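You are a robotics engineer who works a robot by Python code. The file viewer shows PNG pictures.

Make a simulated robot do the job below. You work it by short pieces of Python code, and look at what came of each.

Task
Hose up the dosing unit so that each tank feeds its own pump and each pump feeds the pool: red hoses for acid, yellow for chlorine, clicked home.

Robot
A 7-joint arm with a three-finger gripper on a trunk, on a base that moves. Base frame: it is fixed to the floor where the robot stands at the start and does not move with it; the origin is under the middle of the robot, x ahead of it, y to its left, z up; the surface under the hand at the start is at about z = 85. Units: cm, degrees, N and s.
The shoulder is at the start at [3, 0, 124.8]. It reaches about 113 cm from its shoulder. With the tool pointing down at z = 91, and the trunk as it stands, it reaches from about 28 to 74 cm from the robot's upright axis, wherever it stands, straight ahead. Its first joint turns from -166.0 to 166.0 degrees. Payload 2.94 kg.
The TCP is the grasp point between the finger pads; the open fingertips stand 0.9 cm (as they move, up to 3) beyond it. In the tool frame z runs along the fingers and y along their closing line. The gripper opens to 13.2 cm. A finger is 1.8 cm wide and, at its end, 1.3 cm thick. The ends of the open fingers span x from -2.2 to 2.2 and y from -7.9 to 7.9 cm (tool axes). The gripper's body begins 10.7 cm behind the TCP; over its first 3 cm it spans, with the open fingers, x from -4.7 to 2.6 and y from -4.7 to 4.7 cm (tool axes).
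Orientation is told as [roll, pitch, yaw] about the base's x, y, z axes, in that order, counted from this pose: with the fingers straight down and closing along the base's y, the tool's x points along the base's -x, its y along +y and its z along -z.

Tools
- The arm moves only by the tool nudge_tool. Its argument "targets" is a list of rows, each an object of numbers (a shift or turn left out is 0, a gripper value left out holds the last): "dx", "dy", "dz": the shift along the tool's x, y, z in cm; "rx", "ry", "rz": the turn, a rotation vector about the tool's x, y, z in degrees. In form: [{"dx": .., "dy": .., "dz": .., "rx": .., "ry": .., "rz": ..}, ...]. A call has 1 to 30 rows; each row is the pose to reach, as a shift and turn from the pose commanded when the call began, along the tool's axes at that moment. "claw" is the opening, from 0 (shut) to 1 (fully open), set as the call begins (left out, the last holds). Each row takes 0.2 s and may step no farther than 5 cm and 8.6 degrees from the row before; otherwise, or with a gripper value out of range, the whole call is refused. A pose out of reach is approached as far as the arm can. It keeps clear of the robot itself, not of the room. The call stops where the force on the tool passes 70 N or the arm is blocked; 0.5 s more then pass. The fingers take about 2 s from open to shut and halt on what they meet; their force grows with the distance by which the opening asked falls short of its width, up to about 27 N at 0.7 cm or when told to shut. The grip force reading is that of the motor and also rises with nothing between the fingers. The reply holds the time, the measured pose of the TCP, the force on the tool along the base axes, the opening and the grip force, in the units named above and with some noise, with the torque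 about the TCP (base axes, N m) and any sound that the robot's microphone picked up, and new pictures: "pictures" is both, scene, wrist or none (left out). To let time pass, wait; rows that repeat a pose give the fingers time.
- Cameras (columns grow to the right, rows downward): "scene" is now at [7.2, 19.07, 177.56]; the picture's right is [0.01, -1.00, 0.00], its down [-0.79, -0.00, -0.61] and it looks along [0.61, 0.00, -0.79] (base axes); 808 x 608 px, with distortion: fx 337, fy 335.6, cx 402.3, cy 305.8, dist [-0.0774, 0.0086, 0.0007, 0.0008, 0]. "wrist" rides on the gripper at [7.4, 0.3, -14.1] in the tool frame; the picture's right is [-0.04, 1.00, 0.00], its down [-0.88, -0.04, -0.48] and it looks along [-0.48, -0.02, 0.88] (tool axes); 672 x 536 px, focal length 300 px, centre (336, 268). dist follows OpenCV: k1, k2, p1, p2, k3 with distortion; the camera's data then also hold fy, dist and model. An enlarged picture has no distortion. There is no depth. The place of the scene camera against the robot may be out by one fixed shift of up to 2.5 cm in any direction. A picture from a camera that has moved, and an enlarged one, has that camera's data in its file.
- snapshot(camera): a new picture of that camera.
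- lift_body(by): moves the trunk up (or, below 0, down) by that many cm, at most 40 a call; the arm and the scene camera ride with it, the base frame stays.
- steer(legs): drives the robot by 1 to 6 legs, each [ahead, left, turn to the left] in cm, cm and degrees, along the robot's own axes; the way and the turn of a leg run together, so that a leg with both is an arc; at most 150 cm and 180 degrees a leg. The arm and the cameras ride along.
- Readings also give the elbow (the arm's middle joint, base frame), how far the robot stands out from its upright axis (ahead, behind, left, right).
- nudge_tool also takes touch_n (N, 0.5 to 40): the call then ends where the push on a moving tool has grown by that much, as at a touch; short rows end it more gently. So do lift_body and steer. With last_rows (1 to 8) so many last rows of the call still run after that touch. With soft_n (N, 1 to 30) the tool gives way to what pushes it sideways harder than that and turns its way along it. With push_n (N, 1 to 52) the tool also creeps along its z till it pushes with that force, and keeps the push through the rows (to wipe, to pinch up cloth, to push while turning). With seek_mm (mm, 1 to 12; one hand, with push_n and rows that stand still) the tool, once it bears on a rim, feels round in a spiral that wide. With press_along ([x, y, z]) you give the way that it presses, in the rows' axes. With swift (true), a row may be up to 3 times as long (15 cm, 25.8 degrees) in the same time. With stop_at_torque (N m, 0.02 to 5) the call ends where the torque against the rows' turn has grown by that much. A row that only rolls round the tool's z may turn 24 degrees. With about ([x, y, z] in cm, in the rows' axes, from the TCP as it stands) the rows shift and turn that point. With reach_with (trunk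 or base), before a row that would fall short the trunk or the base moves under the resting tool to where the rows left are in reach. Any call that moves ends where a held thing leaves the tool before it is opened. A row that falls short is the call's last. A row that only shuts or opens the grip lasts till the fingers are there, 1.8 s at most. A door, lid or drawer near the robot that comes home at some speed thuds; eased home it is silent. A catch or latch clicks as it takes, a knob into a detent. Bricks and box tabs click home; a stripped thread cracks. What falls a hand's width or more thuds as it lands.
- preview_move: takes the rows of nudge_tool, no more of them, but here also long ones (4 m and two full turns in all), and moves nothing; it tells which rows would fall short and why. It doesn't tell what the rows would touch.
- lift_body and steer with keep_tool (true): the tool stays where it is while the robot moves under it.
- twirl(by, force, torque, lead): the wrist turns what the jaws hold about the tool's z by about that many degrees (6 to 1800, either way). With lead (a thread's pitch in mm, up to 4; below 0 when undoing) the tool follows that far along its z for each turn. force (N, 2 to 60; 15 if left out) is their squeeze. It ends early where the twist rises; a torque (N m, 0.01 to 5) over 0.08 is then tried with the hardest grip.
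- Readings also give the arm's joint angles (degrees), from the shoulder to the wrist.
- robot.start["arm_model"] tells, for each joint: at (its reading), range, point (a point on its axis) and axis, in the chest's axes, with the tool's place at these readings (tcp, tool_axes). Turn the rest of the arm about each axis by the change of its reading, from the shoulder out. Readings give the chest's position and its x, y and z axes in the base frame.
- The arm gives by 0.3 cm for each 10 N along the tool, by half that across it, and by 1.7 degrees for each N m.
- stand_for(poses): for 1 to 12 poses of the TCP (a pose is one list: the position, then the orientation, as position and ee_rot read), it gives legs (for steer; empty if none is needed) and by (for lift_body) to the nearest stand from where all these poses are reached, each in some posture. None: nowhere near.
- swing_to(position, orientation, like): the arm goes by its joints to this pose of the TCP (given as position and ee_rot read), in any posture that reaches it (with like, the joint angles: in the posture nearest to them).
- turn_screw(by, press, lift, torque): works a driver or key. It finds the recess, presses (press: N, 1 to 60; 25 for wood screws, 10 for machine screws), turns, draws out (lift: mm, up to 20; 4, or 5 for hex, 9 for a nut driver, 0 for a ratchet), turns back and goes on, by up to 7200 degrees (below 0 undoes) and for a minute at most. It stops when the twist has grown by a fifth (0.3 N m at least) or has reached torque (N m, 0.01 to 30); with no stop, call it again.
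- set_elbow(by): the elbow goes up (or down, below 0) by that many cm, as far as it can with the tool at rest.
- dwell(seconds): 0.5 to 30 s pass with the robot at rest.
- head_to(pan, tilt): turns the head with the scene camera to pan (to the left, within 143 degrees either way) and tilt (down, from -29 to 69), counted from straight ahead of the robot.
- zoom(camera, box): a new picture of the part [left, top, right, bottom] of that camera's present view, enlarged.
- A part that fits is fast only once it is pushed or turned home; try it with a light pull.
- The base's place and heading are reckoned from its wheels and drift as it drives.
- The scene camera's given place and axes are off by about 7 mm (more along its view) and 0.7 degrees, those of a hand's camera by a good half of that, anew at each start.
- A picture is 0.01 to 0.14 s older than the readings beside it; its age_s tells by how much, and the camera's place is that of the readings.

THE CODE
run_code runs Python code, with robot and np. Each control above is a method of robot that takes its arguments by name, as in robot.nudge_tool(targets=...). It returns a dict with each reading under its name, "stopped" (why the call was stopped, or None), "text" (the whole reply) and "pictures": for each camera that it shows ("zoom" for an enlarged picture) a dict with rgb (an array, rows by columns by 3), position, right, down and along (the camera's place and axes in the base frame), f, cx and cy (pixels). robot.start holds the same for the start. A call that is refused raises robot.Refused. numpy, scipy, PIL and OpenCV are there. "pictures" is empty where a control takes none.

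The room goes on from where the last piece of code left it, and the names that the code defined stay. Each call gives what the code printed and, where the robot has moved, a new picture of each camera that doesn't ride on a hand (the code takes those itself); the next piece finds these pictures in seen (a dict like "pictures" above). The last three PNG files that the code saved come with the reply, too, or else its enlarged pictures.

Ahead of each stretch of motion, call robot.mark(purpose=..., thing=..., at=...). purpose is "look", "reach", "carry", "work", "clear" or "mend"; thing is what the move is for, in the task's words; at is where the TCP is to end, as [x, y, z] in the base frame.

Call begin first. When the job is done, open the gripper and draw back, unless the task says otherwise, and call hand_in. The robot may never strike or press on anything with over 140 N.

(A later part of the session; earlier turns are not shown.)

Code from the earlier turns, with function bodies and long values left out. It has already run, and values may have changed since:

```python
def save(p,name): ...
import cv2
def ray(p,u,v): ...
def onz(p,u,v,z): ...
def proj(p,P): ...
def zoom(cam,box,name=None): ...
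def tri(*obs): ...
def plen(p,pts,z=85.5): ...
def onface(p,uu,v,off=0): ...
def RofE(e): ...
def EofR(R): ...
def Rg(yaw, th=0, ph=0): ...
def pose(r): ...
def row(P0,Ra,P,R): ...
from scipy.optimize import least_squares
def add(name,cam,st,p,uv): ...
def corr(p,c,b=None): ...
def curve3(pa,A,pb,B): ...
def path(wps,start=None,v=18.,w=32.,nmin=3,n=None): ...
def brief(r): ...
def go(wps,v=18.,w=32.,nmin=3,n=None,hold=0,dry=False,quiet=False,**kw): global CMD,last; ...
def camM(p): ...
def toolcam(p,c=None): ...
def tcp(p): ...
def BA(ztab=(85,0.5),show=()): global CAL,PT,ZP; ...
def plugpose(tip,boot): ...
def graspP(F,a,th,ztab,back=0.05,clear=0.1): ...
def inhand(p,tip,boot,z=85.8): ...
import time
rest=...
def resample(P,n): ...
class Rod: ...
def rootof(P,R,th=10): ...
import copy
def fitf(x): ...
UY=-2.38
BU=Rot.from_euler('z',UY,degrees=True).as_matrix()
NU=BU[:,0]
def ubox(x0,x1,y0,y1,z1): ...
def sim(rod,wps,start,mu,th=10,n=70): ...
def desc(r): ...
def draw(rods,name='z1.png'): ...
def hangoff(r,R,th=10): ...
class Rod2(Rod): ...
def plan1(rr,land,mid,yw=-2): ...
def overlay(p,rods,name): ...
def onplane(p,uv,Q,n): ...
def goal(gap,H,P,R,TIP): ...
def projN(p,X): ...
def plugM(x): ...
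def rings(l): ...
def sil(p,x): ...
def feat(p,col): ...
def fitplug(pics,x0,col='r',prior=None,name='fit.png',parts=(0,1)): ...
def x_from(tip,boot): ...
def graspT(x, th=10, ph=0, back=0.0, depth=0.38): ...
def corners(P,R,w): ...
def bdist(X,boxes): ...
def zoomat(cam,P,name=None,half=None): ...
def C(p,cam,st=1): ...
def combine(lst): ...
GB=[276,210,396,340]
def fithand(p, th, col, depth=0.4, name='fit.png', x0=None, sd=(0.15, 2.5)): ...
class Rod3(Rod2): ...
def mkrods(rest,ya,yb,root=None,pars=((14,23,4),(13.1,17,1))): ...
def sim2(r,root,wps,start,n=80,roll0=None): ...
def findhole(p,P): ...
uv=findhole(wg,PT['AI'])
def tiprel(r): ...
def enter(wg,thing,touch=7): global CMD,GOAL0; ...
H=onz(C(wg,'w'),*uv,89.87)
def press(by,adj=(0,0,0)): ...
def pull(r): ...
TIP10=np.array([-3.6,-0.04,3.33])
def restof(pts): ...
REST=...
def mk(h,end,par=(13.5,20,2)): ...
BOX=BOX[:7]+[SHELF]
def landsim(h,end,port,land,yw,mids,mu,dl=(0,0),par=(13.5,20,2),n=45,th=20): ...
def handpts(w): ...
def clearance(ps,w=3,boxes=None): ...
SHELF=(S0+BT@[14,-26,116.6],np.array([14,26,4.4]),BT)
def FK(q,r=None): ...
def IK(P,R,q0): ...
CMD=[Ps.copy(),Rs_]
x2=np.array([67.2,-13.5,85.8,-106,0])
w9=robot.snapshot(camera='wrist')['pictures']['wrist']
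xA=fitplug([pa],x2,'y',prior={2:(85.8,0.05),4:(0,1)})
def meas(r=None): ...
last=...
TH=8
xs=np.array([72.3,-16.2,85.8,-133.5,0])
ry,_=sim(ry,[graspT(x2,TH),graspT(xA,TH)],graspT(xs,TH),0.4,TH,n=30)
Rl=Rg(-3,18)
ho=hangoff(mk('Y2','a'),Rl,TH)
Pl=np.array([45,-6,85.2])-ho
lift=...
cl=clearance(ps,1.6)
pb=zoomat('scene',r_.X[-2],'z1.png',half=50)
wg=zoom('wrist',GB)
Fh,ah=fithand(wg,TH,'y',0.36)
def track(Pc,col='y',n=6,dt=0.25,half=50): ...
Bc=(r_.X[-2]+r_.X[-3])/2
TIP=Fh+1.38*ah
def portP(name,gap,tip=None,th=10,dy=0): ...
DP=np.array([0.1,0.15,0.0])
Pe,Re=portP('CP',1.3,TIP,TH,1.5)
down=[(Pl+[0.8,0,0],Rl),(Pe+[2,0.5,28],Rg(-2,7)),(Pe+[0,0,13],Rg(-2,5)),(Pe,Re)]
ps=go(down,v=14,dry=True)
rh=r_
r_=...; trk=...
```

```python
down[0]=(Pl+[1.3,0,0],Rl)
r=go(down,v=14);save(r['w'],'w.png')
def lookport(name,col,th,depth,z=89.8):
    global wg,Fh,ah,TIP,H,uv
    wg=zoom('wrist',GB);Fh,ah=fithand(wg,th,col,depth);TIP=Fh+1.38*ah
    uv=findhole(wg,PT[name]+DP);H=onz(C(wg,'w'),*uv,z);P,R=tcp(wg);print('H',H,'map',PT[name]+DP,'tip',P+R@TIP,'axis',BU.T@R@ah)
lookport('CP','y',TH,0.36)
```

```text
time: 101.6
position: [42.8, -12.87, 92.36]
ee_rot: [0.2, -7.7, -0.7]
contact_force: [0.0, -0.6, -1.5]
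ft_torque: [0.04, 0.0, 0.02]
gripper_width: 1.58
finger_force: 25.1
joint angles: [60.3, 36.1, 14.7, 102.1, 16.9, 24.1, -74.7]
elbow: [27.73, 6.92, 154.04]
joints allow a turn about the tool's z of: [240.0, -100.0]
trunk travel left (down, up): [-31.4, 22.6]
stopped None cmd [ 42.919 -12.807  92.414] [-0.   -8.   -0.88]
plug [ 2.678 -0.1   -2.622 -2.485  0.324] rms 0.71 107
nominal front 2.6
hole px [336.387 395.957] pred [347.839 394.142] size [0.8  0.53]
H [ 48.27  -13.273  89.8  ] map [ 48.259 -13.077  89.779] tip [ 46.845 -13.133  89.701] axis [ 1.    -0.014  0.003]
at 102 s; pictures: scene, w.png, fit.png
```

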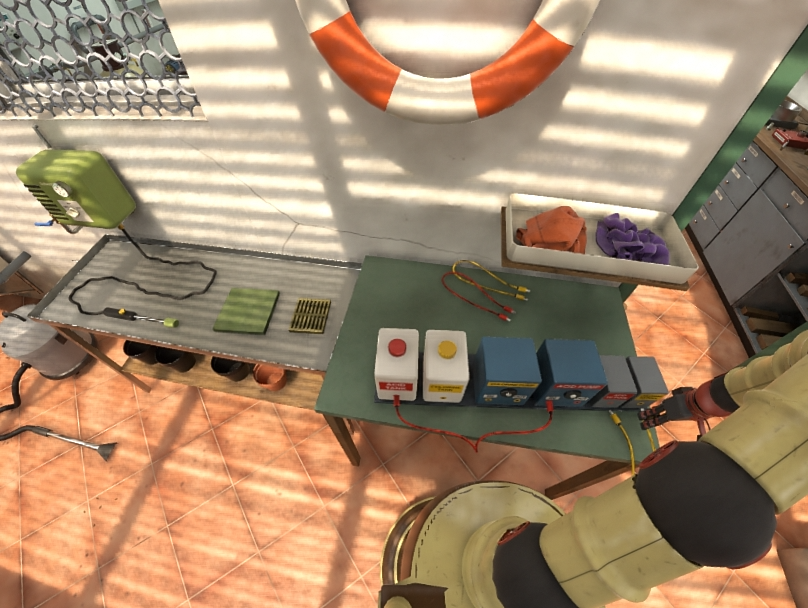

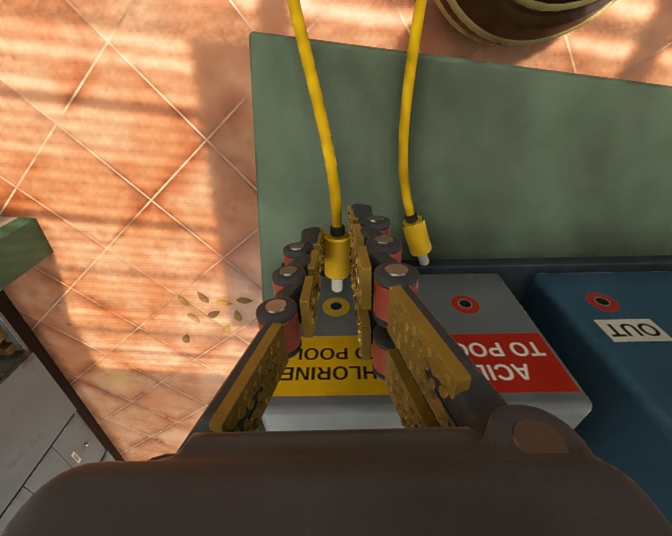

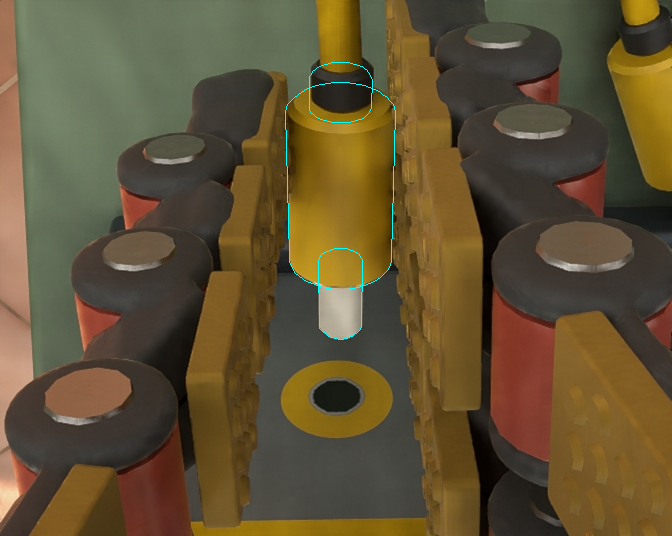

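```python
def insert(thing):
    r,d=enter(wg,thing,touch=10);snap='snap' in r['text'];zoom('wrist',GB,'z1.png')
    if d[0]<0.45: print('NOT IN');return r
    if r['stopped']:
        r=press(max(0.45,1.85-d[0]));snap=snap or 'snap' in r['text'];zoom('wrist',GB,'z1.png')
    print('snap',snap)
    if snap: r=pull(r);zoom('wrist',GB,'z2.png')
    return r
r=insert('yellow hose into the chlorine-to-pool port')
```

```text
stopped in row 11: the force on the tool changed by as much as was asked; the commanded pose now lies on the row's line, as far along as the tool got [-2.7, 0.8, 0.1] [0.02, 0.09, 0.02] None [58.3, 37.4, 14.0, 99.9, 15.5, 25.4, -71.2]
tip rel hole [ 1.03  0.08 -0.11]
press None [-12.03, 0.46, 1.62] [0.03, 0.27, 0.05] ['heard: snap']
tip rel hole [ 1.4   0.16 -0.05]
snap True
pull 0.7417426308846244 None [6.9, 2.37, -1.49] []
tip rel hole [1.41 0.06 0.02]
at 108 s; pictures: scene, z1.png, z2.png
```

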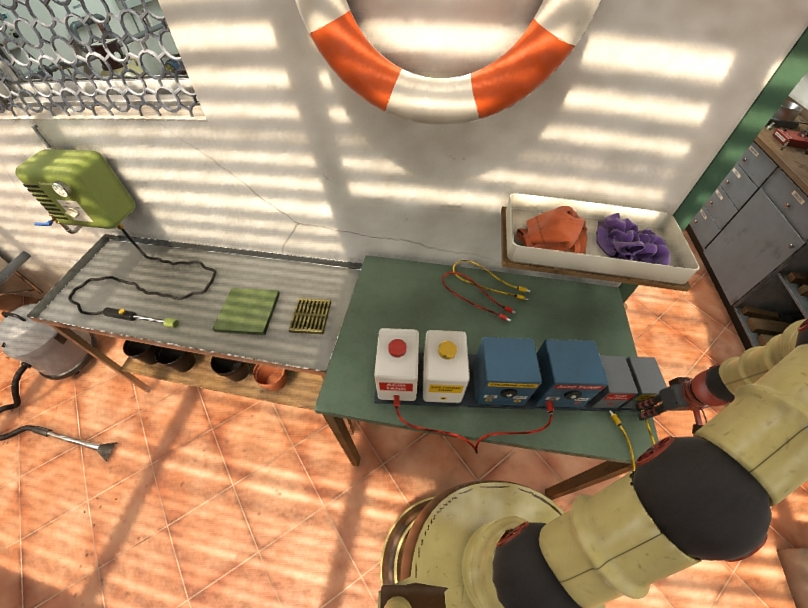

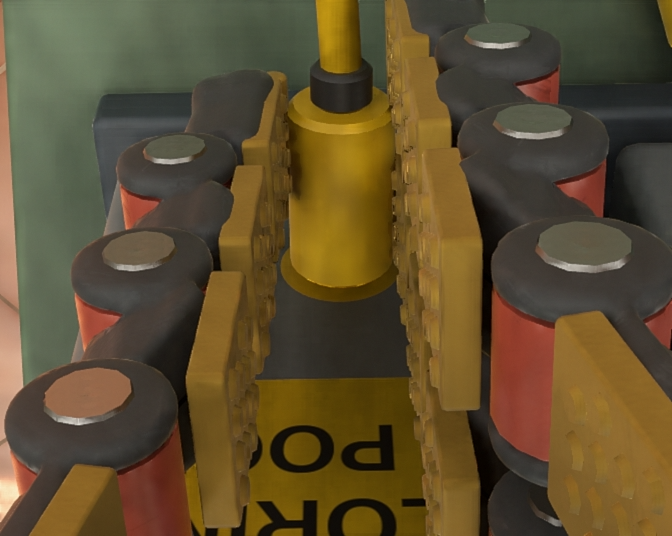

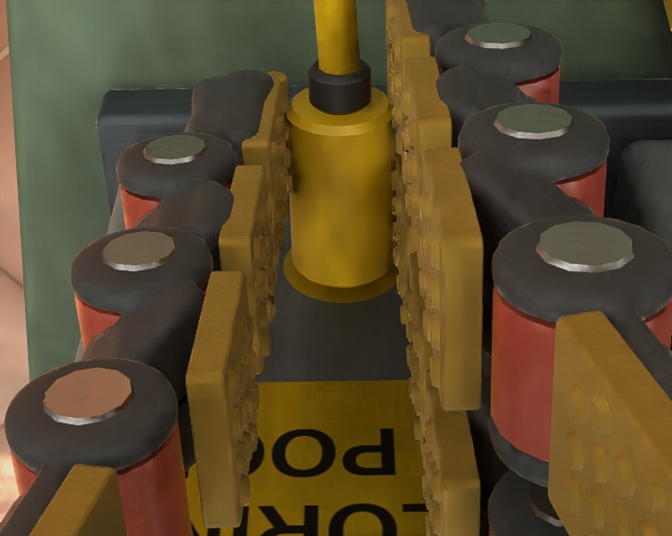

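```python
pa=zoomat('wrist',[45,-6.5,85.8],'z1.png');pb=zoomat('scene',[45,-6.5,85.8],'z2.png')
def guess(p,col,z,yaw0):
    f=feat(p,col)[0];m=(f>(110 if col=='y' else 90)).astype(np.uint8);d=cv2.distanceTransform(m,cv2.DIST_L2,5)
    ys,xs=np.nonzero(d>0.8*d.max());c=onz(p,xs.mean(),ys.mean(),z);a=np.array([np.cos(np.radians(yaw0)),np.sin(np.radians(yaw0)),0]);return np.r_[c+1.4*a,yaw0,0]
x0=guess(pb,'y',85.8,25);print(x0)
xB=fitplug([pb],x0,'y',prior={2:(85.8,0.05),4:(-2,1)})
```

```text
[ 53.54  -12.729  85.8    25.      0.   ]
plug [ 53.212 -12.503  85.8    22.842  -2.019] rms 1.21 58
at 108 s; pictures: z1.png, z2.png, fit.png
```

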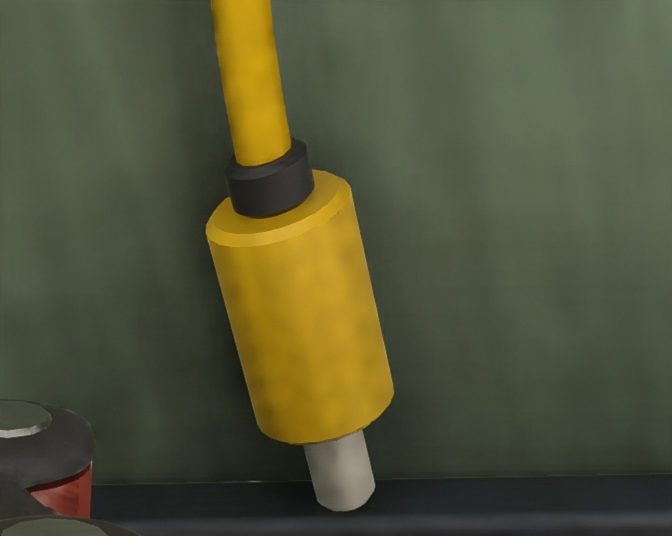

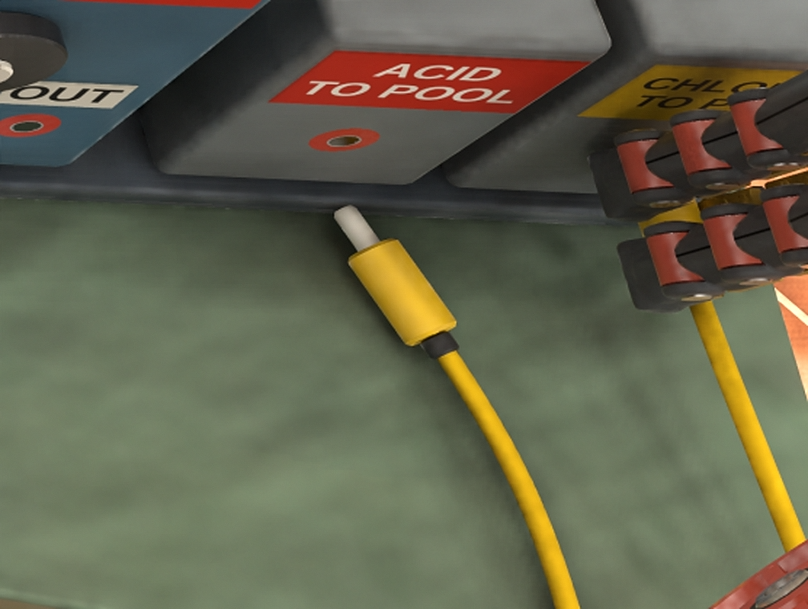

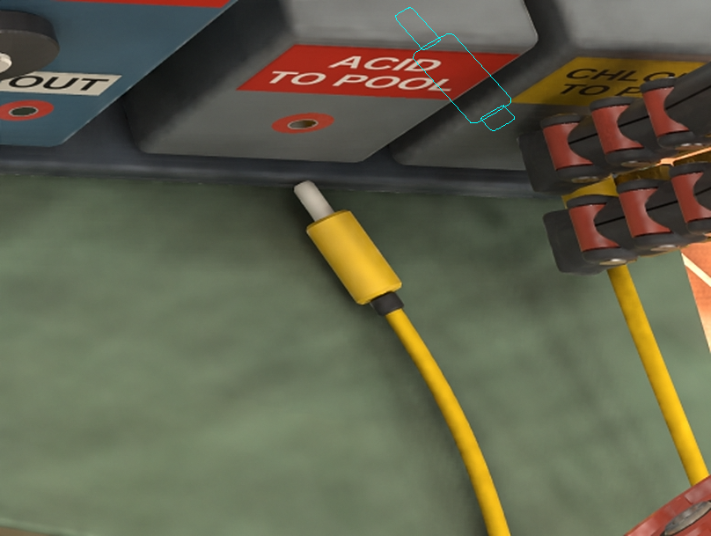

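```python
x0=x_from(onz(pa,345,497,85.8),onz(pa,265,158,85.8))
xB=fitplug([pa],x0,'y',prior={2:(85.8,0.05),4:(0,1)})
TH=12.5;Pg,R=graspT(xB,TH,0,depth=0.3)
wps=[(CMD[0]+[-0.9,0.1,2.4],Rg(2,9)),(Pg-R[:,2]*6.8+[0,-1.5,0],Rg(xB[3]-6,12)),(Pg-R[:,2]*3.2,R)]
ps=go(wps,v=10,dry=True);cl=clearance(ps[2:],2.9);print(cl,clearance([(Pg,R)],2.9));assert cl[0][0]>0.3
robot.mark(purpose='clear',thing='yellow hose at the pool port',at=[float(t) for t in wps[0][0]])
r=robot.nudge_tool(targets=[{}],claw=0.21)
robot.mark(purpose='reach',thing='yellow hose, second plug',at=[float(t) for t in Pg])
r=go(wps,v=10);save(r['w'],'w.png')
pa=zoomat('wrist',xB[:3]-[1,0.4,0])
xB=fitplug([pa],xB,'y',prior={2:(85.8,0.05),4:(0,1)})
pd=zoomat('wrist',[48.5,9.5,95.7],'z1.png',half=70)
```

```text
plug [46.737 -6.404 85.799 18.821 -0.221] rms 0.6 107
8 every row is in reach
((np.float64(1.8), 0, array([-1.3,  2.5,  0.3,  1.1])), np.float64(1.46)) ((np.float64(1.77), 0, array([1.3, 2.5, 0.3, 1.1])), np.float64(0.04))
time: 111.1
position: [43.45, -7.43, 91.67]
ee_rot: [0.2, -12.0, 18.8]
contact_force: [-0.7, 0.3, 0.5]
ft_torque: [-0.01, 0.0, 0.04]
gripper_width: 2.76
finger_force: 0.0
joint angles: [59.5, 31.7, 20.9, 104.1, 30.8, 23.8, -106.5]
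elbow: [27.41, 8.4, 154.62]
joints allow a turn about the tool's z of: [280.0, -70.0]
trunk travel left (down, up): [-31.4, 22.6]
stopped None cmd [43.455 -7.522 91.566] [  0.    -12.279  18.821]
plug [46.876 -6.44  85.801 18.443 -0.216] rms 0.5 107
at 111 s; pictures: scene, w.png, fit.png, z1.png
```

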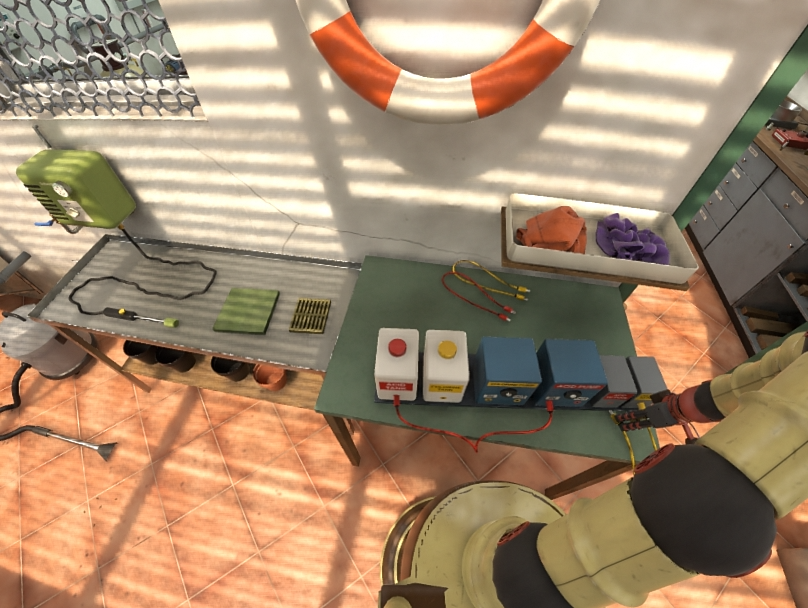

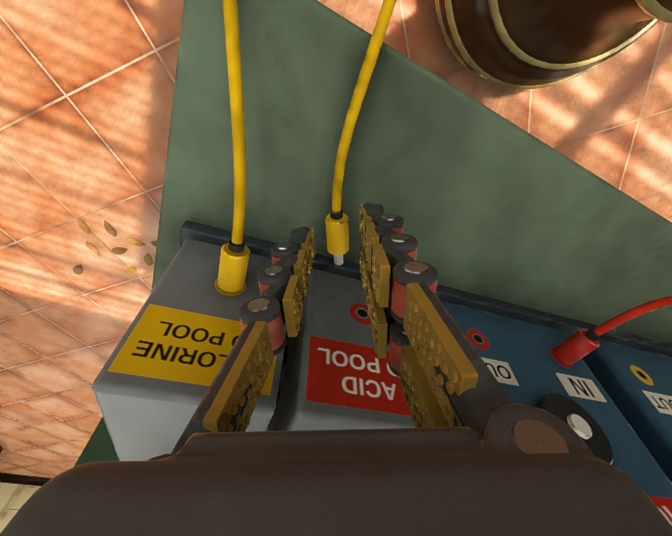

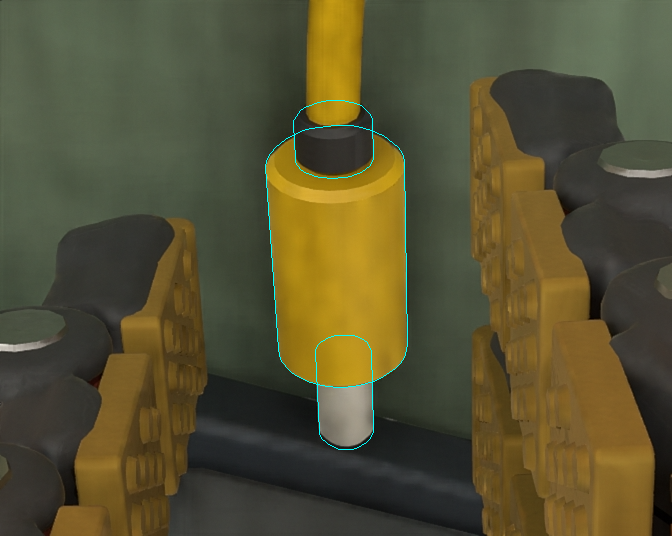

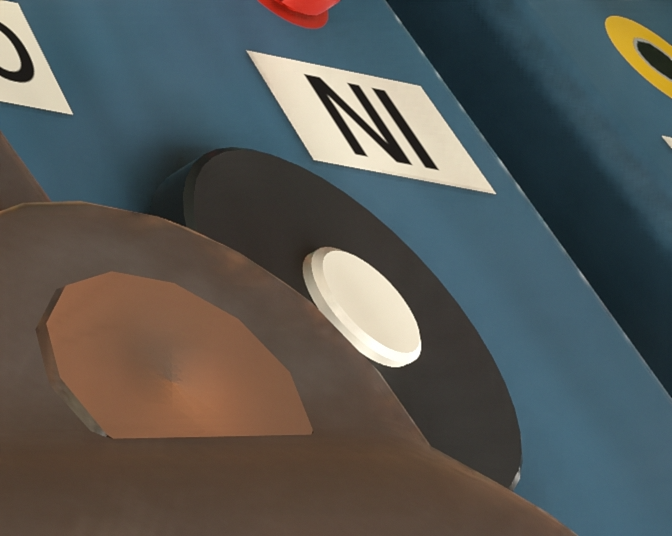

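```python
mid=(PT['AI']+PT['AO'])/2+DP
hub=onplane(pd,(368,308),mid,BU[:,1]);print(BU.T@(hub-mid))
for t in (0.6,0.8,1.0,1.2):
    Q=np.array([BU.T@(onplane(pd,uv_,mid-NU*t,NU)-mid) for uv_ in [(193,215),(203,168),(235,149),(300,167),(400,236),(480,335),(521,440)]])[:,1:]
    s=least_squares(lambda c:np.linalg.norm(Q-c[:2],axis=1)-c[2],[0,6,2.2]);print(t,s.x,np.abs(s.fun).max())
```

```text
[-0.745  0.     6.408]
0.6 [-0.106  6.398  2.14 ] 0.03243171840540615
0.8 [-0.403  6.509  2.109] 0.03196136614507816
1.0 [-0.7    6.62   2.078] 0.03149103326611602
1.2 [-0.997  6.732  2.047] 0.03102068970970029
at 111 s; pictures: none, as the robot has not moved
```

```python
def grasp(x,th,ph_,col,depth=0.35,back=-0.06):
    global last,Fh,ah,TIP,wg,DEP
    Pg,R=graspT(x,th,ph_,back=back,depth=depth);P,Rn=meas();Pc_=tcp(robot.snapshot(camera='wrist')['pictures']['wrist'])[0]
    off=CMD[0]-Pc_;off[2]=0.6*(CMD[0]-P)[2];print('off',off)
    cl=clearance([(Pg,R)],last['gripper_width']);print(cl);assert cl[0][0]>0.4
    r=go([(Pg+off-R[:,2]*1.6,R),(Pg+off,R)],v=3,touch_n=4,quiet=True);rel=R.T@(meas()[0]-Pg);print(r['stopped'],r['contact_force'],'rel',rel)
    zoom('wrist',GB,'z1.png');DEP=depth+rel[2]
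    assert rel[2]>-0.2,'too high'
    r=robot.nudge_tool(targets=[{}],claw=0.04);last=r;print(r['gripper_width'],r['finger_force'],r['mean force'],r['joint angles'])
    wg=zoom('wrist',GB);Fh,ah=fithand(wg,th,col,DEP);TIP=Fh+1.38*ah;print(Fh,ah)
TH=10;xB[4]=0
grasp(xB,TH,0,'y',0.37)
```

```text
off [-0.129  0.031 -0.047]
((np.float64(1.66), 0, array([ 0.  , -2.43,  0.3 ,  1.1 ])), np.float64(0.05))
None [0.6, 0.0, 0.1] rel [ 0.245  0.114 -0.028]
1.56 26.3 [0.29, -0.03, 0.15] [57.6, 35.4, 21.4, 102.2, 28.4, 20.9, -102.3]
plug [ 2.64   0.007 -2.642  1.047 -0.534] rms 0.81 106
nominal front 2.69
[-2.141  0.007  3.061] [-0.983  0.018  0.183]
at 114 s; pictures: scene, z1.png, fit.png
```

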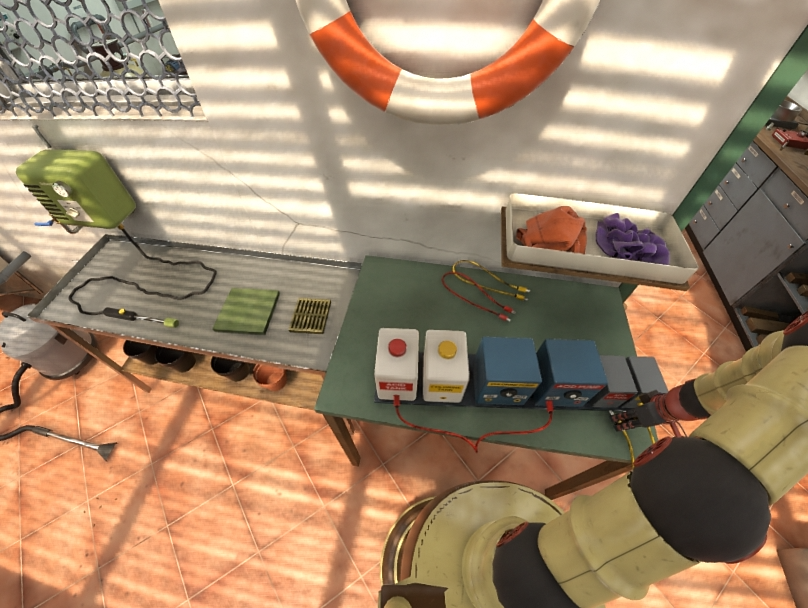

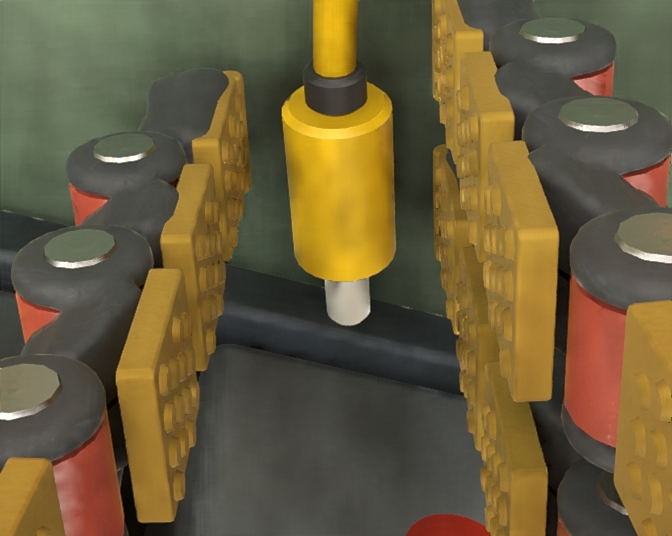

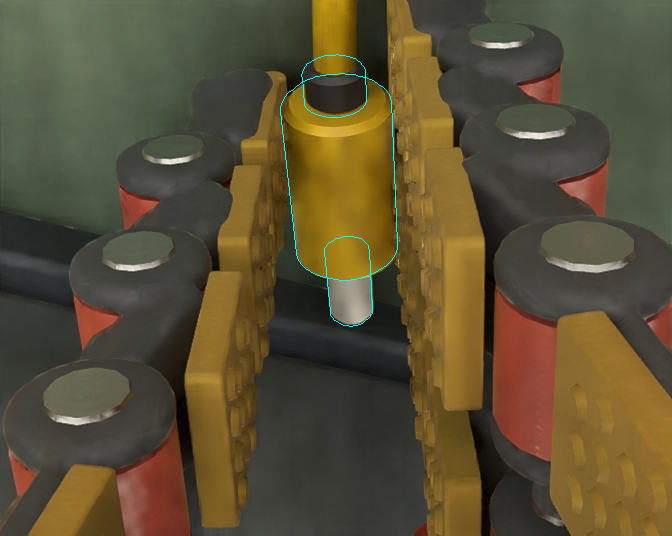

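```python
Pe,Re=portP('CO',1.2,TIP,TH,-0.5)
wps=[(CMD[0]+[-0.6,0.5,3],Rg(16,10)),([43.3,4,96.5],Rg(8,8)),([44,16,96.8],Rg(0,8)),(Pe,Re)]
ps=go(wps,v=14,dry=True);cl=clearance(ps,1.6);print(cl);assert cl[0][0]>1
robot.mark(purpose='carry',thing='yellow hose to the chlorine pump OUT port',at=[float(t) for t in Pe])
r=go(wps,v=14);save(r['w'],'w.png')
lookport('CO','y',TH,DEP)
```

```text
15 every row is in reach
((np.float64(2.1), 0, array([1.3 , 1.85, 0.3 , 1.1 ])), np.float64(0.38))
time: 118.0
position: [44.41, 22.65, 92.46]
ee_rot: [-0.1, -9.8, -2.7]
contact_force: [-0.5, -0.7, 0.1]
ft_torque: [-0.02, 0.0, 0.01]
gripper_width: 1.56
finger_force: 26.4
joint angles: [24.6, -3.8, 54.6, 117.2, 53.3, 4.4, -74.6]
elbow: [27.77, 28.16, 158.48]
joints allow a turn about the tool's z of: [350.0, -140.0]
trunk travel left (down, up): [-31.4, 22.6]
stopped None cmd [44.465 22.688 92.435] [ -0.   -10.    -2.88]
plug [ 2.668  0.009 -2.651  0.684 -0.94 ] rms 0.8 105
nominal front 2.69
hole px [349.723 370.144] pred [356.421 370.108] size [0.8  0.55]
H [49.651 22.357 89.8  ] map [49.68  22.469 89.78 ] tip [48.47  22.478 89.719] axis [ 1.     0.005 -0.018]
at 118 s; pictures: scene, w.png, fit.png
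```

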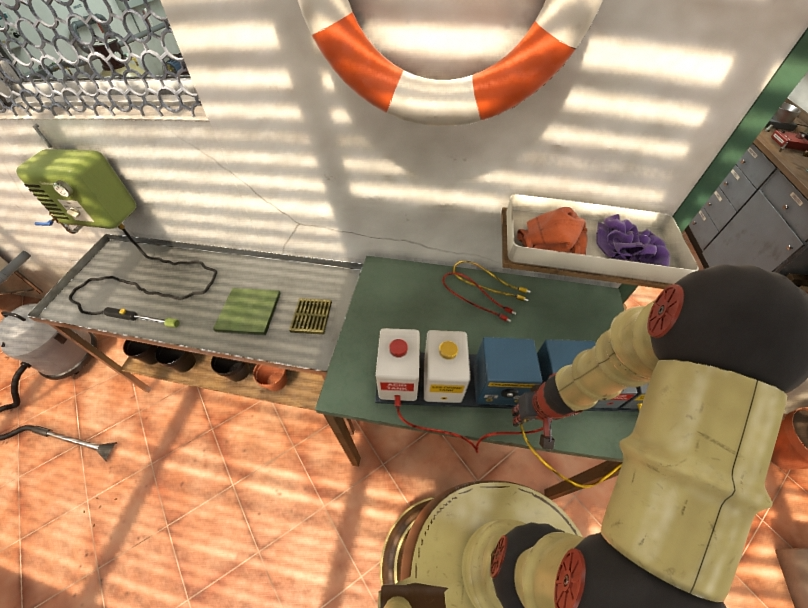

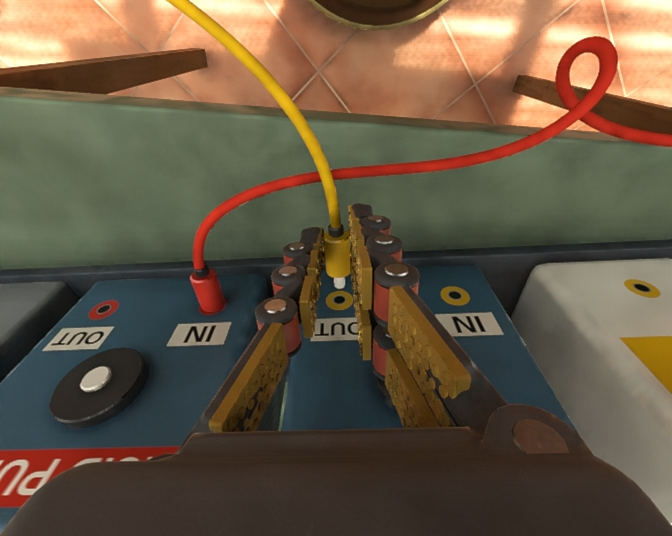

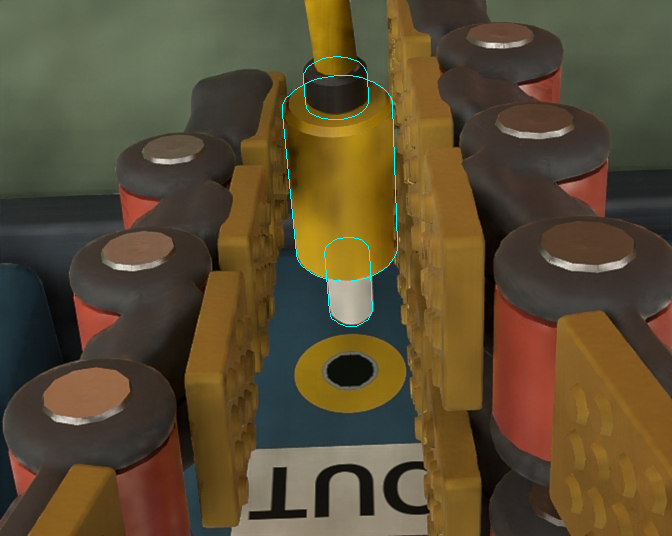

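```python
def pull(r):
    f=np.array(r.get('mean force') or r['contact_force']);by=-(f@NU)*0.042+0.18
    r=go([(CMD[0]-NU*by,CMD[1])],v=2,hold=3,quiet=True)
    print('pull',by,r['stopped'],r.get('mean force'),[l for l in r['text'].split('\n') if 'heard' in l],r['joint angles']);tiprel(r);return r
r=insert('yellow hose into the chlorine pump OUT port')
```

```text
stopped in row 11: the force on the tool changed by as much as was asked; the commanded pose now lies on the row's line, as far along as the tool got [-1.7, 0.4, 0.1] [0.02, -0.02, 0.04] None [23.4, 1.3, 49.7, 117.0, 52.1, 4.4, -72.3]
tip rel hole [ 0.98 -0.05  0.02]
press None [-10.12, -0.27, 4.02] [-0.01, 0.11, 0.01] ['heard: snap']
tip rel hole [ 1.45 -0.01 -0.02]
snap True
pull 0.6042024398459824 None [1.55, 1.07, -2.96] [] [23.3, 2.0, 48.8, 117.0, 51.8, 4.5, -71.8]
tip rel hole [ 1.39 -0.01 -0.  ]
at 124 s; pictures: scene, z1.png, z2.png
```

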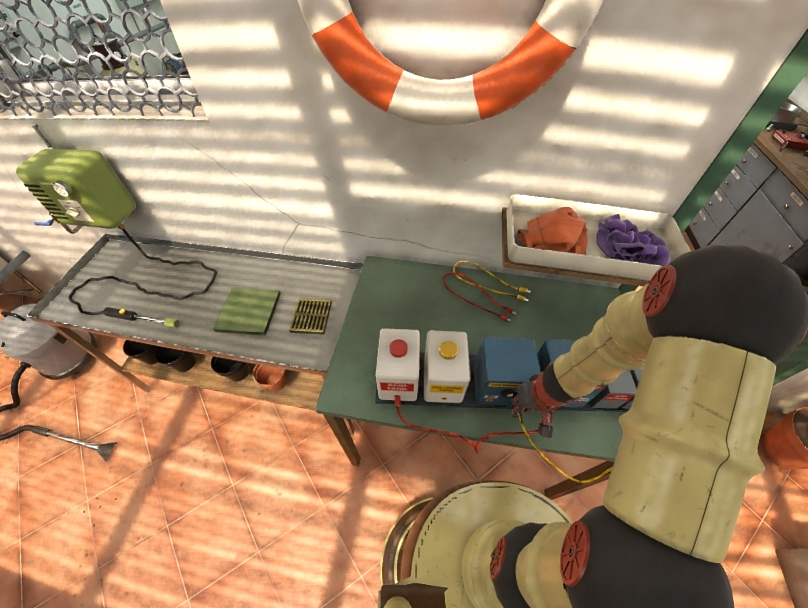

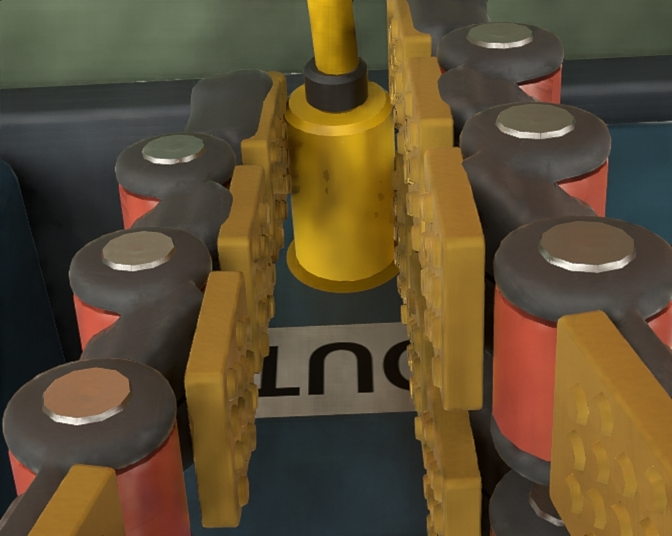

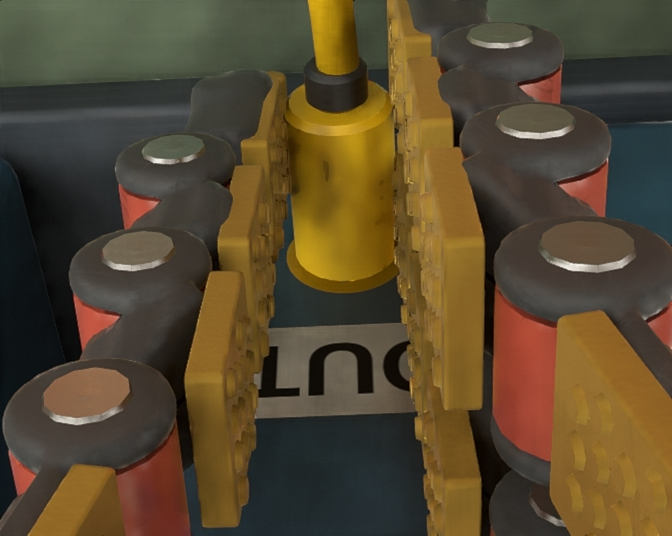

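```python
PARS=(14,23,4)
def fitted(rodm,pA,pB,side,over=False):
    root=rootof(*portP(pA,-1.38,TIP10));r=copy.deepcopy(rodm);r.solve(*root,BOX,0,iters=0);X=r.X
    a=X[-1]-X[-3];a/=np.linalg.norm(a);P,R=graspT(np.r_[X[-1]-a,np.degrees(np.arctan2(a[1],a[0])),0],10)
    Pe,Re=portP(pB,-1.38,TIP10);return sim2(r,root,[((P+Pe)/2+[-3,0,7],Re),(Pe,Re)],(P,R),n=60)
rR=fitted(Rod3(rest,-102,-99.8,*PARS),'AT','AI',1);rY=fitted(mk('Y2','a',PARS),'CP','CO',1)
print(rR.X[:-6:6].round(1).tolist());print(rY.X[:-6:6].round(1).tolist())
hk=zoom('scene',[370,350,640,520]);overlay(hk,[rR,rY],'z2.png')
from scipy.spatial import cKDTree
class Rod4(Rod3):
    def sdf(s,X,boxes):
        out=Rod3.sdf(s,X,boxes)
        for T in TREES:
            d,i=T.query(X);n=(X-T.data[i])/np.maximum(d,1e-6)[:,None];out.append((d-0.45-s.rad,n))
        return out
TREES=[cKDTree(resample(r_.X[:-6],800)[0]) for r_ in (rR,rY)]
def mk(h,end,par=PARS):
    P,ya,yb=REST[h];return Rod4(P,ya,yb,*par) if end=='a' else Rod4(P[::-1],yb,ya,*par)
rs=[];t0=time.time();M0=[(2,0.5,28,-2,7),(0,0,13,-2,5)]
for h,end,port,land in [('R2','a','AP',(46.5,2)),('R2','b','AO',(46.3,-2)),('Y1','b','CT',(47.6,36)),('Y1','b','CT',(47.6,32)),('Y1','a','CI',(47.8,36)),('Y1','b','CT',(51,35.2,86.4)),('Y1','b','CT',(55,35.2,86.4))]:
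    print(h,end,port,land)
    for mu in (0.35,0.5):
        r_,Pl=landsim(h,end,port,land,-2,M0,mu,par=PARS,n=70);print('  ',mu,desc(r_),Pl.round(1))
    rs.append(r_)
draw(rs+[rR,rY]);print(time.time()-t0)
```

```text
[[47.5, 55.8, 89.8], [46.0, 53.9, 89.6], [45.1, 51.6, 89.4], [44.5, 49.2, 89.2], [44.2, 46.7, 89.0], [44.0, 44.2, 88.7], [43.8, 41.8, 88.5], [43.7, 39.3, 88.2], [43.3, 36.9, 87.9], [42.1, 34.8, 87.5], [40.0, 33.9, 87.2], [38.4, 35.2, 87.5], [39.9, 36.6, 88.3], [42.0, 35.5, 88.7], [43.1, 33.3, 88.8], [43.5, 30.9, 88.8], [43.6, 28.4, 88.8], [43.6, 25.9, 88.9], [43.6, 23.5, 89.0], [43.6, 21.0, 89.2], [43.9, 18.5, 89.4], [44.7, 16.2, 89.7]]
[[44.6, -12.8, 89.7], [42.3, -12.1, 89.3], [40.3, -10.9, 88.6], [38.5, -9.4, 87.8], [37.0, -7.7, 86.9], [35.5, -6.0, 86.0], [34.1, -4.3, 85.0], [32.8, -2.5, 83.9], [31.4, -0.7, 82.9], [30.2, 1.1, 81.9], [29.2, 3.2, 81.1], [28.9, 5.6, 80.8], [29.6, 7.9, 81.1], [30.8, 9.8, 81.9], [32.3, 11.6, 82.8], [33.7, 13.3, 83.8], [35.2, 14.9, 84.8], [36.8, 16.5, 85.8], [38.5, 17.9, 86.9], [40.3, 19.2, 87.9], [42.3, 20.4, 88.8], [44.4, 21.4, 89.5]]
R2 a AP (46.5, 2)
   0.35 B [44.6  5.8 85.8] yaw 24 pitch -0 edge 8.3 face 4.2 zmin 76 [ 53.9  -1.7 141.4]
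   0.5 B [44.8  2.8 85.8] yaw 19 pitch -0 edge 8.9 face 3.9 zmin 76 [ 53.9  -1.7 141.4]
R2 b AO (46.3, -2)
   0.35 B [43.5 -2.6 85.8] yaw -21 pitch 0 edge 8.5 face 5.0 zmin 76 [ 54.3   0.7 141.4]
   0.5 B [44.2 -1.1 85.8] yaw -22 pitch 0 edge 8.9 face 4.4 zmin 76 [ 54.3   0.7 141.4]
Y1 b CT (47.6, 36)
   0.35 B [41.1 31.6 86.4] yaw -44 pitch 57 edge 0.6 face 8.9 zmin 67 [ 55.4  38.2 143.8]
   0.5 B [42.8 35.6 86.3] yaw -23 pitch 37 edge 1.6 face 7.3 zmin 68 [ 55.4  38.2 143.8]
Y1 b CT (47.6, 32)
   0.35 B [40.9 30.8 86.4] yaw -47 pitch 56 edge 0.5 face 9.0 zmin 67 [ 55.4  34.2 143.8]
   0.5 B [41.4 33.  86.5] yaw -38 pitch 58 edge 0.6 face 8.6 zmin 67 [ 55.4  34.2 143.8]
Y1 a CI (47.8, 36)
   0.35 B [42.8 43.2 86.3] yaw 48 pitch 45 edge 0.4 face 7.6 zmin 66 [ 55.   32.8 143.8]
   0.5 B [42.8 39.1 86.4] yaw 34 pitch 39 edge 1.1 face 7.4 zmin 66 [ 55.   32.8 143.8]
Y1 b CT (51, 35.2, 86.4)
   0.35 B [41.5 33.4 86.4] yaw -37 pitch 56 edge 0.7 face 8.5 zmin 67 [ 58.8  37.4 145. ]
   0.5 B [42.5 34.5 86.4] yaw -31 pitch 40 edge 1.5 face 7.6 zmin 68 [ 58.8  37.4 145. ]
Y1 b CT (55, 35.2, 86.4)
   0.35 B [47.  35.6 87.3] yaw -10 pitch 19 edge 5.8 face 3.1 zmin 70 [ 62.8  37.4 145. ]
   0.5 B [54.7 33.5 88.7] yaw -129 pitch -89 edge 13.7 face -4.7 zmin 85 [ 62.8  37.4 145. ]
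30.773292064666748
at 124 s; pictures: z2.png, z1.png
```

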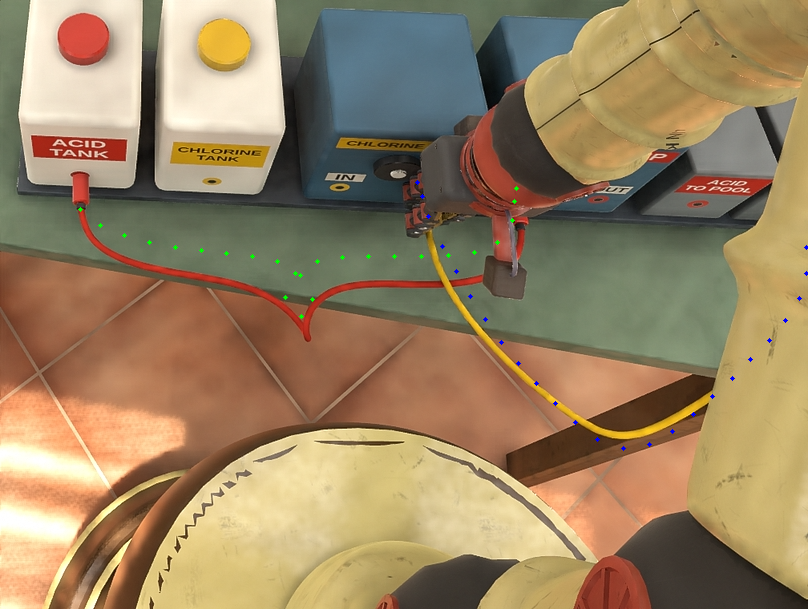

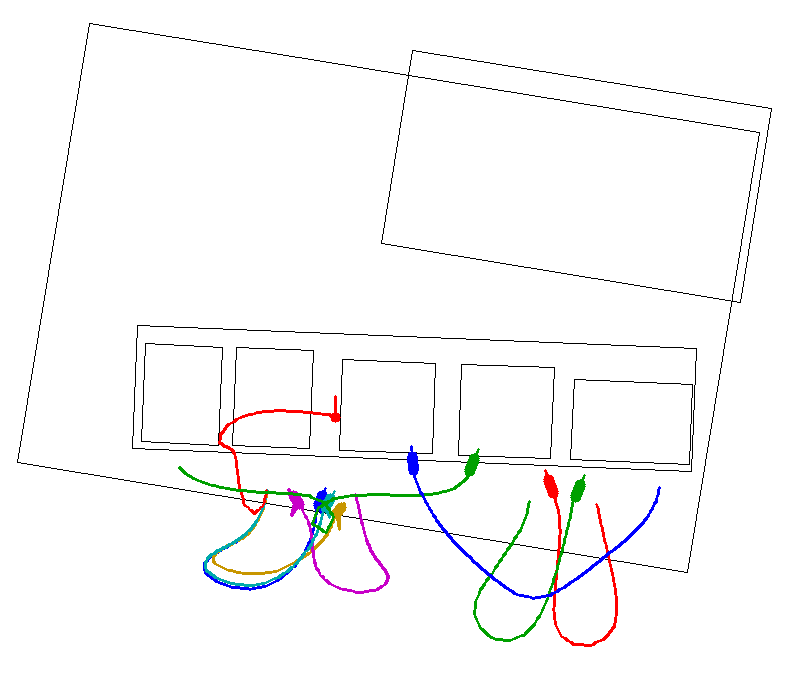

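```python
ph2=zoom('scene',[430,245,545,331],'z1.png');ph2=C(ph2,'s')
Q=resample(REST['R2'][0],54)[0];print(Q[8:20].round(1))
def hoseT(G,yaw,th,ph_,clear=0.06,w=0.6):
    R=Rg(yaw,th,ph_);P=np.array(G,float)-R[:,2]*2.8
    P+=-R[:,2]*(85+clear-corners(P,R,w)[:,2].min())/(-R[2,2]);return P,R
G=Q[14].copy();G[2]=85.3;d=Q[12]-Q[16];yw=np.degrees(np.arctan2(d[1],d[0]));print(G,yw,proj(ph2,G))
Pg,R=hoseT(G,yw,3,3);print(Pg,clearance([(Pg,R)],2.5,[SHELF]))
wps=[(CMD[0]+[-1.3,0,3.5],Rg(-3,8)),([46,23.5,106],Rg(-12,4)),([58,30,110],Rg(-50,3)),([78,38,104],Rg(-100,4,3)),(Pg+[-2,2.5,7.5],Rg(yw+5,4,3)),(Pg-R[:,2]*3,R)]
ps=go(wps,v=18,dry=True);print(clearance(ps[2:],2.8),clearance(ps,2.8,[SHELF]))
```

```text
[[86.3 28.8 85.4]
 [86.9 29.6 85.4]
 [87.4 30.5 85.4]
 [88.  31.3 85.4]
 [88.6 32.1 85.4]
 [89.2 32.9 85.4]
 [89.8 33.7 85.4]
 [90.5 34.5 85.4]
 [91.1 35.2 85.4]
 [91.8 35.9 85.4]
 [92.6 36.6 85.4]
 [93.3 37.3 85.4]]
[89.829 33.69  85.3  ] -129.19668848916731 [219.704 376.484]
[89.808 33.903 88.183] ((np.float64(5.69), 0, array([  0. ,   0. , -26.8,   4.7])), np.float64(27.24))
25 every row is in reach
((np.float64(1.46), 2, array([-1.3 ,  2.45,  0.3 ,  1.1 ])), np.float64(1.12)) ((np.float64(4.81), 22, array([ -4.7,   5.3, -16.5,   0. ])), np.float64(12.22))
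at 124 s; pictures: scene, z1.png
```

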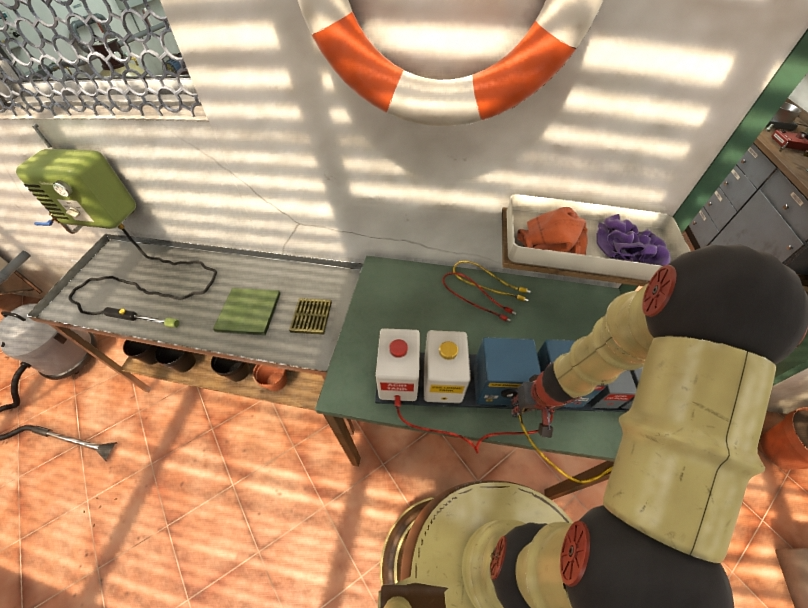

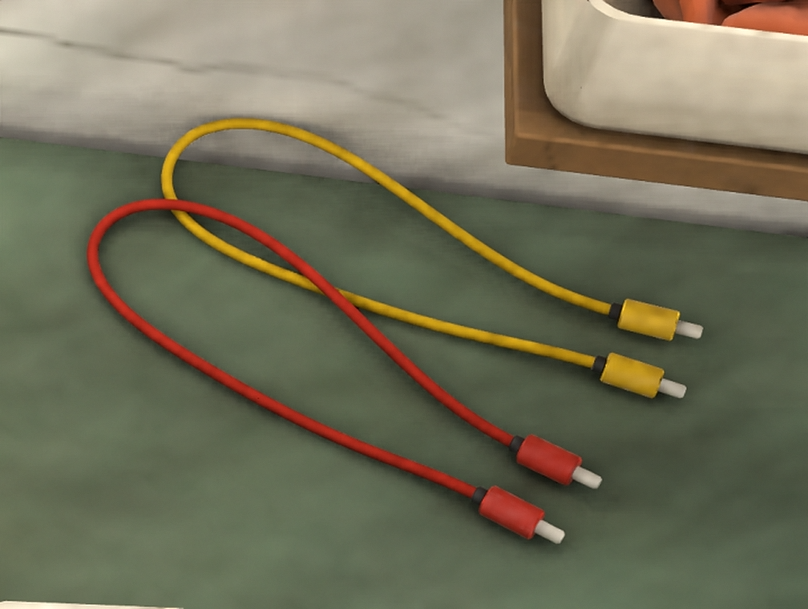

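```python
robot.mark(purpose='clear',thing='yellow hose at the chlorine pump',at=[float(t) for t in wps[0][0]])
r=robot.nudge_tool(targets=[{}],claw=0.2)
robot.mark(purpose='reach',thing='second red hose',at=[float(t) for t in Pg])
r=go(wps,v=18);save(r['w'],'w.png')
pa=zoomat('wrist',G,'z1.png');print(proj(pa,G))
```

```text
time: 131.5
position: [89.87, 33.85, 91.13]
ee_rot: [3.1, -3.3, -129.2]
contact_force: [0.6, 1.2, -0.9]
ft_torque: [-0.02, -0.02, 0.0]
gripper_width: 2.66
finger_force: 0.0
joint angles: [0.1, 70.6, -11.5, 68.6, -5.7, 51.8, 132.8]
elbow: [53.37, 36.2, 140.42]
joints allow a turn about the tool's z of: [40.0, -300.0]
trunk travel left (down, up): [-31.7, 22.3]
stopped None cmd [89.786 34.124 91.174] [   3.004   -2.996 -129.354]
[336.666 270.458]
at 132 s; pictures: scene, w.png, z1.png
```

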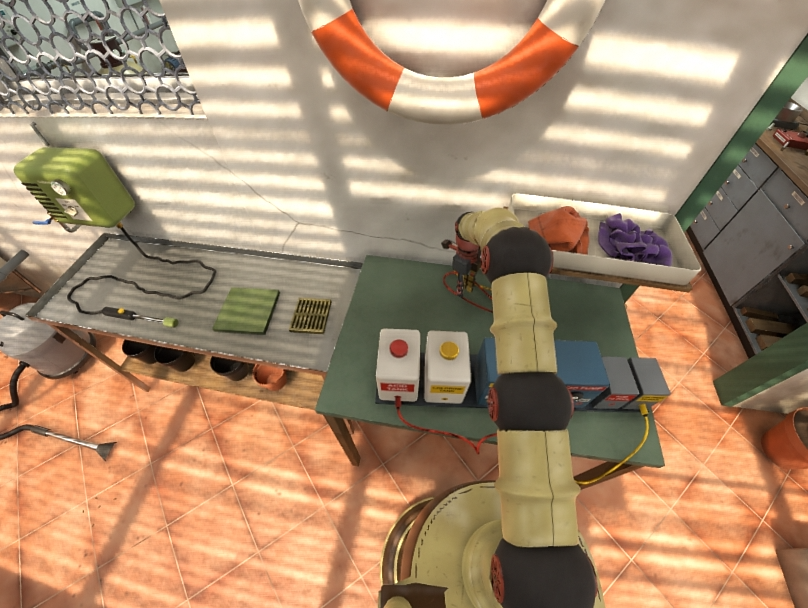

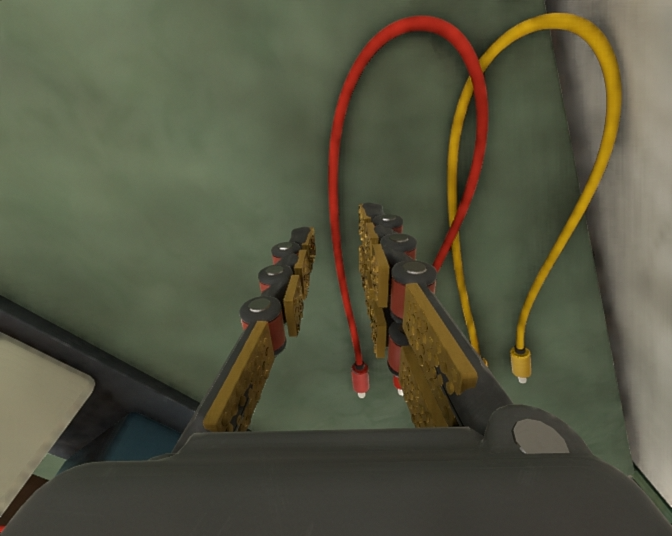

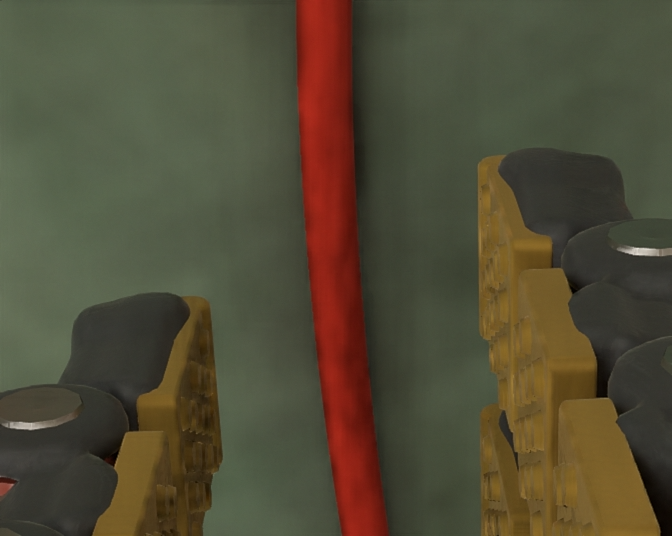

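```python
G=onz(pa,333,270,85.3);Pg,R=hoseT(G,yw,1.5,1.5,clear=0.02,w=1.6);off=CMD[0]-meas()[0];print(off,clearance([(Pg,R)],2,[SHELF]))
r=go([(Pg+off,R)],v=3,touch_n=3.5,claw=0.125);print(meas()[0]-Pg)
r=robot.nudge_tool(targets=[{}],claw=0.012);last=r;print(r['gripper_width'],r['finger_force'],r['mean force'])
wg=zoom('wrist',GB,'z1.png')
```

```text
[-0.043  0.227  0.079] ((np.float64(4.66), 0, array([  0. ,   0. , -26.8,   4.7])), np.float64(27.49))
time: 133.5
position: [89.85, 33.9, 88.12]
ee_rot: [1.5, -1.7, -129.1]
contact_force: [0.0, 0.4, 0.1]
ft_torque: [-0.01, 0.01, 0.0]
gripper_width: 1.66
finger_force: 0.1
joint angles: [0.9, 72.9, -10.6, 66.8, -2.7, 50.4, 130.2]
elbow: [54.18, 35.33, 138.41]
joints allow a turn about the tool's z of: [40.0, -300.0]
trunk travel left (down, up): [-31.5, 22.5]
stopped None cmd [89.749 34.054 88.176] [   1.501   -1.499 -129.236]
[ 0.025  0.103 -0.027]
0.48 26.9 [-0.02, 0.19, -0.06]
at 135 s; pictures: scene, z1.png
```

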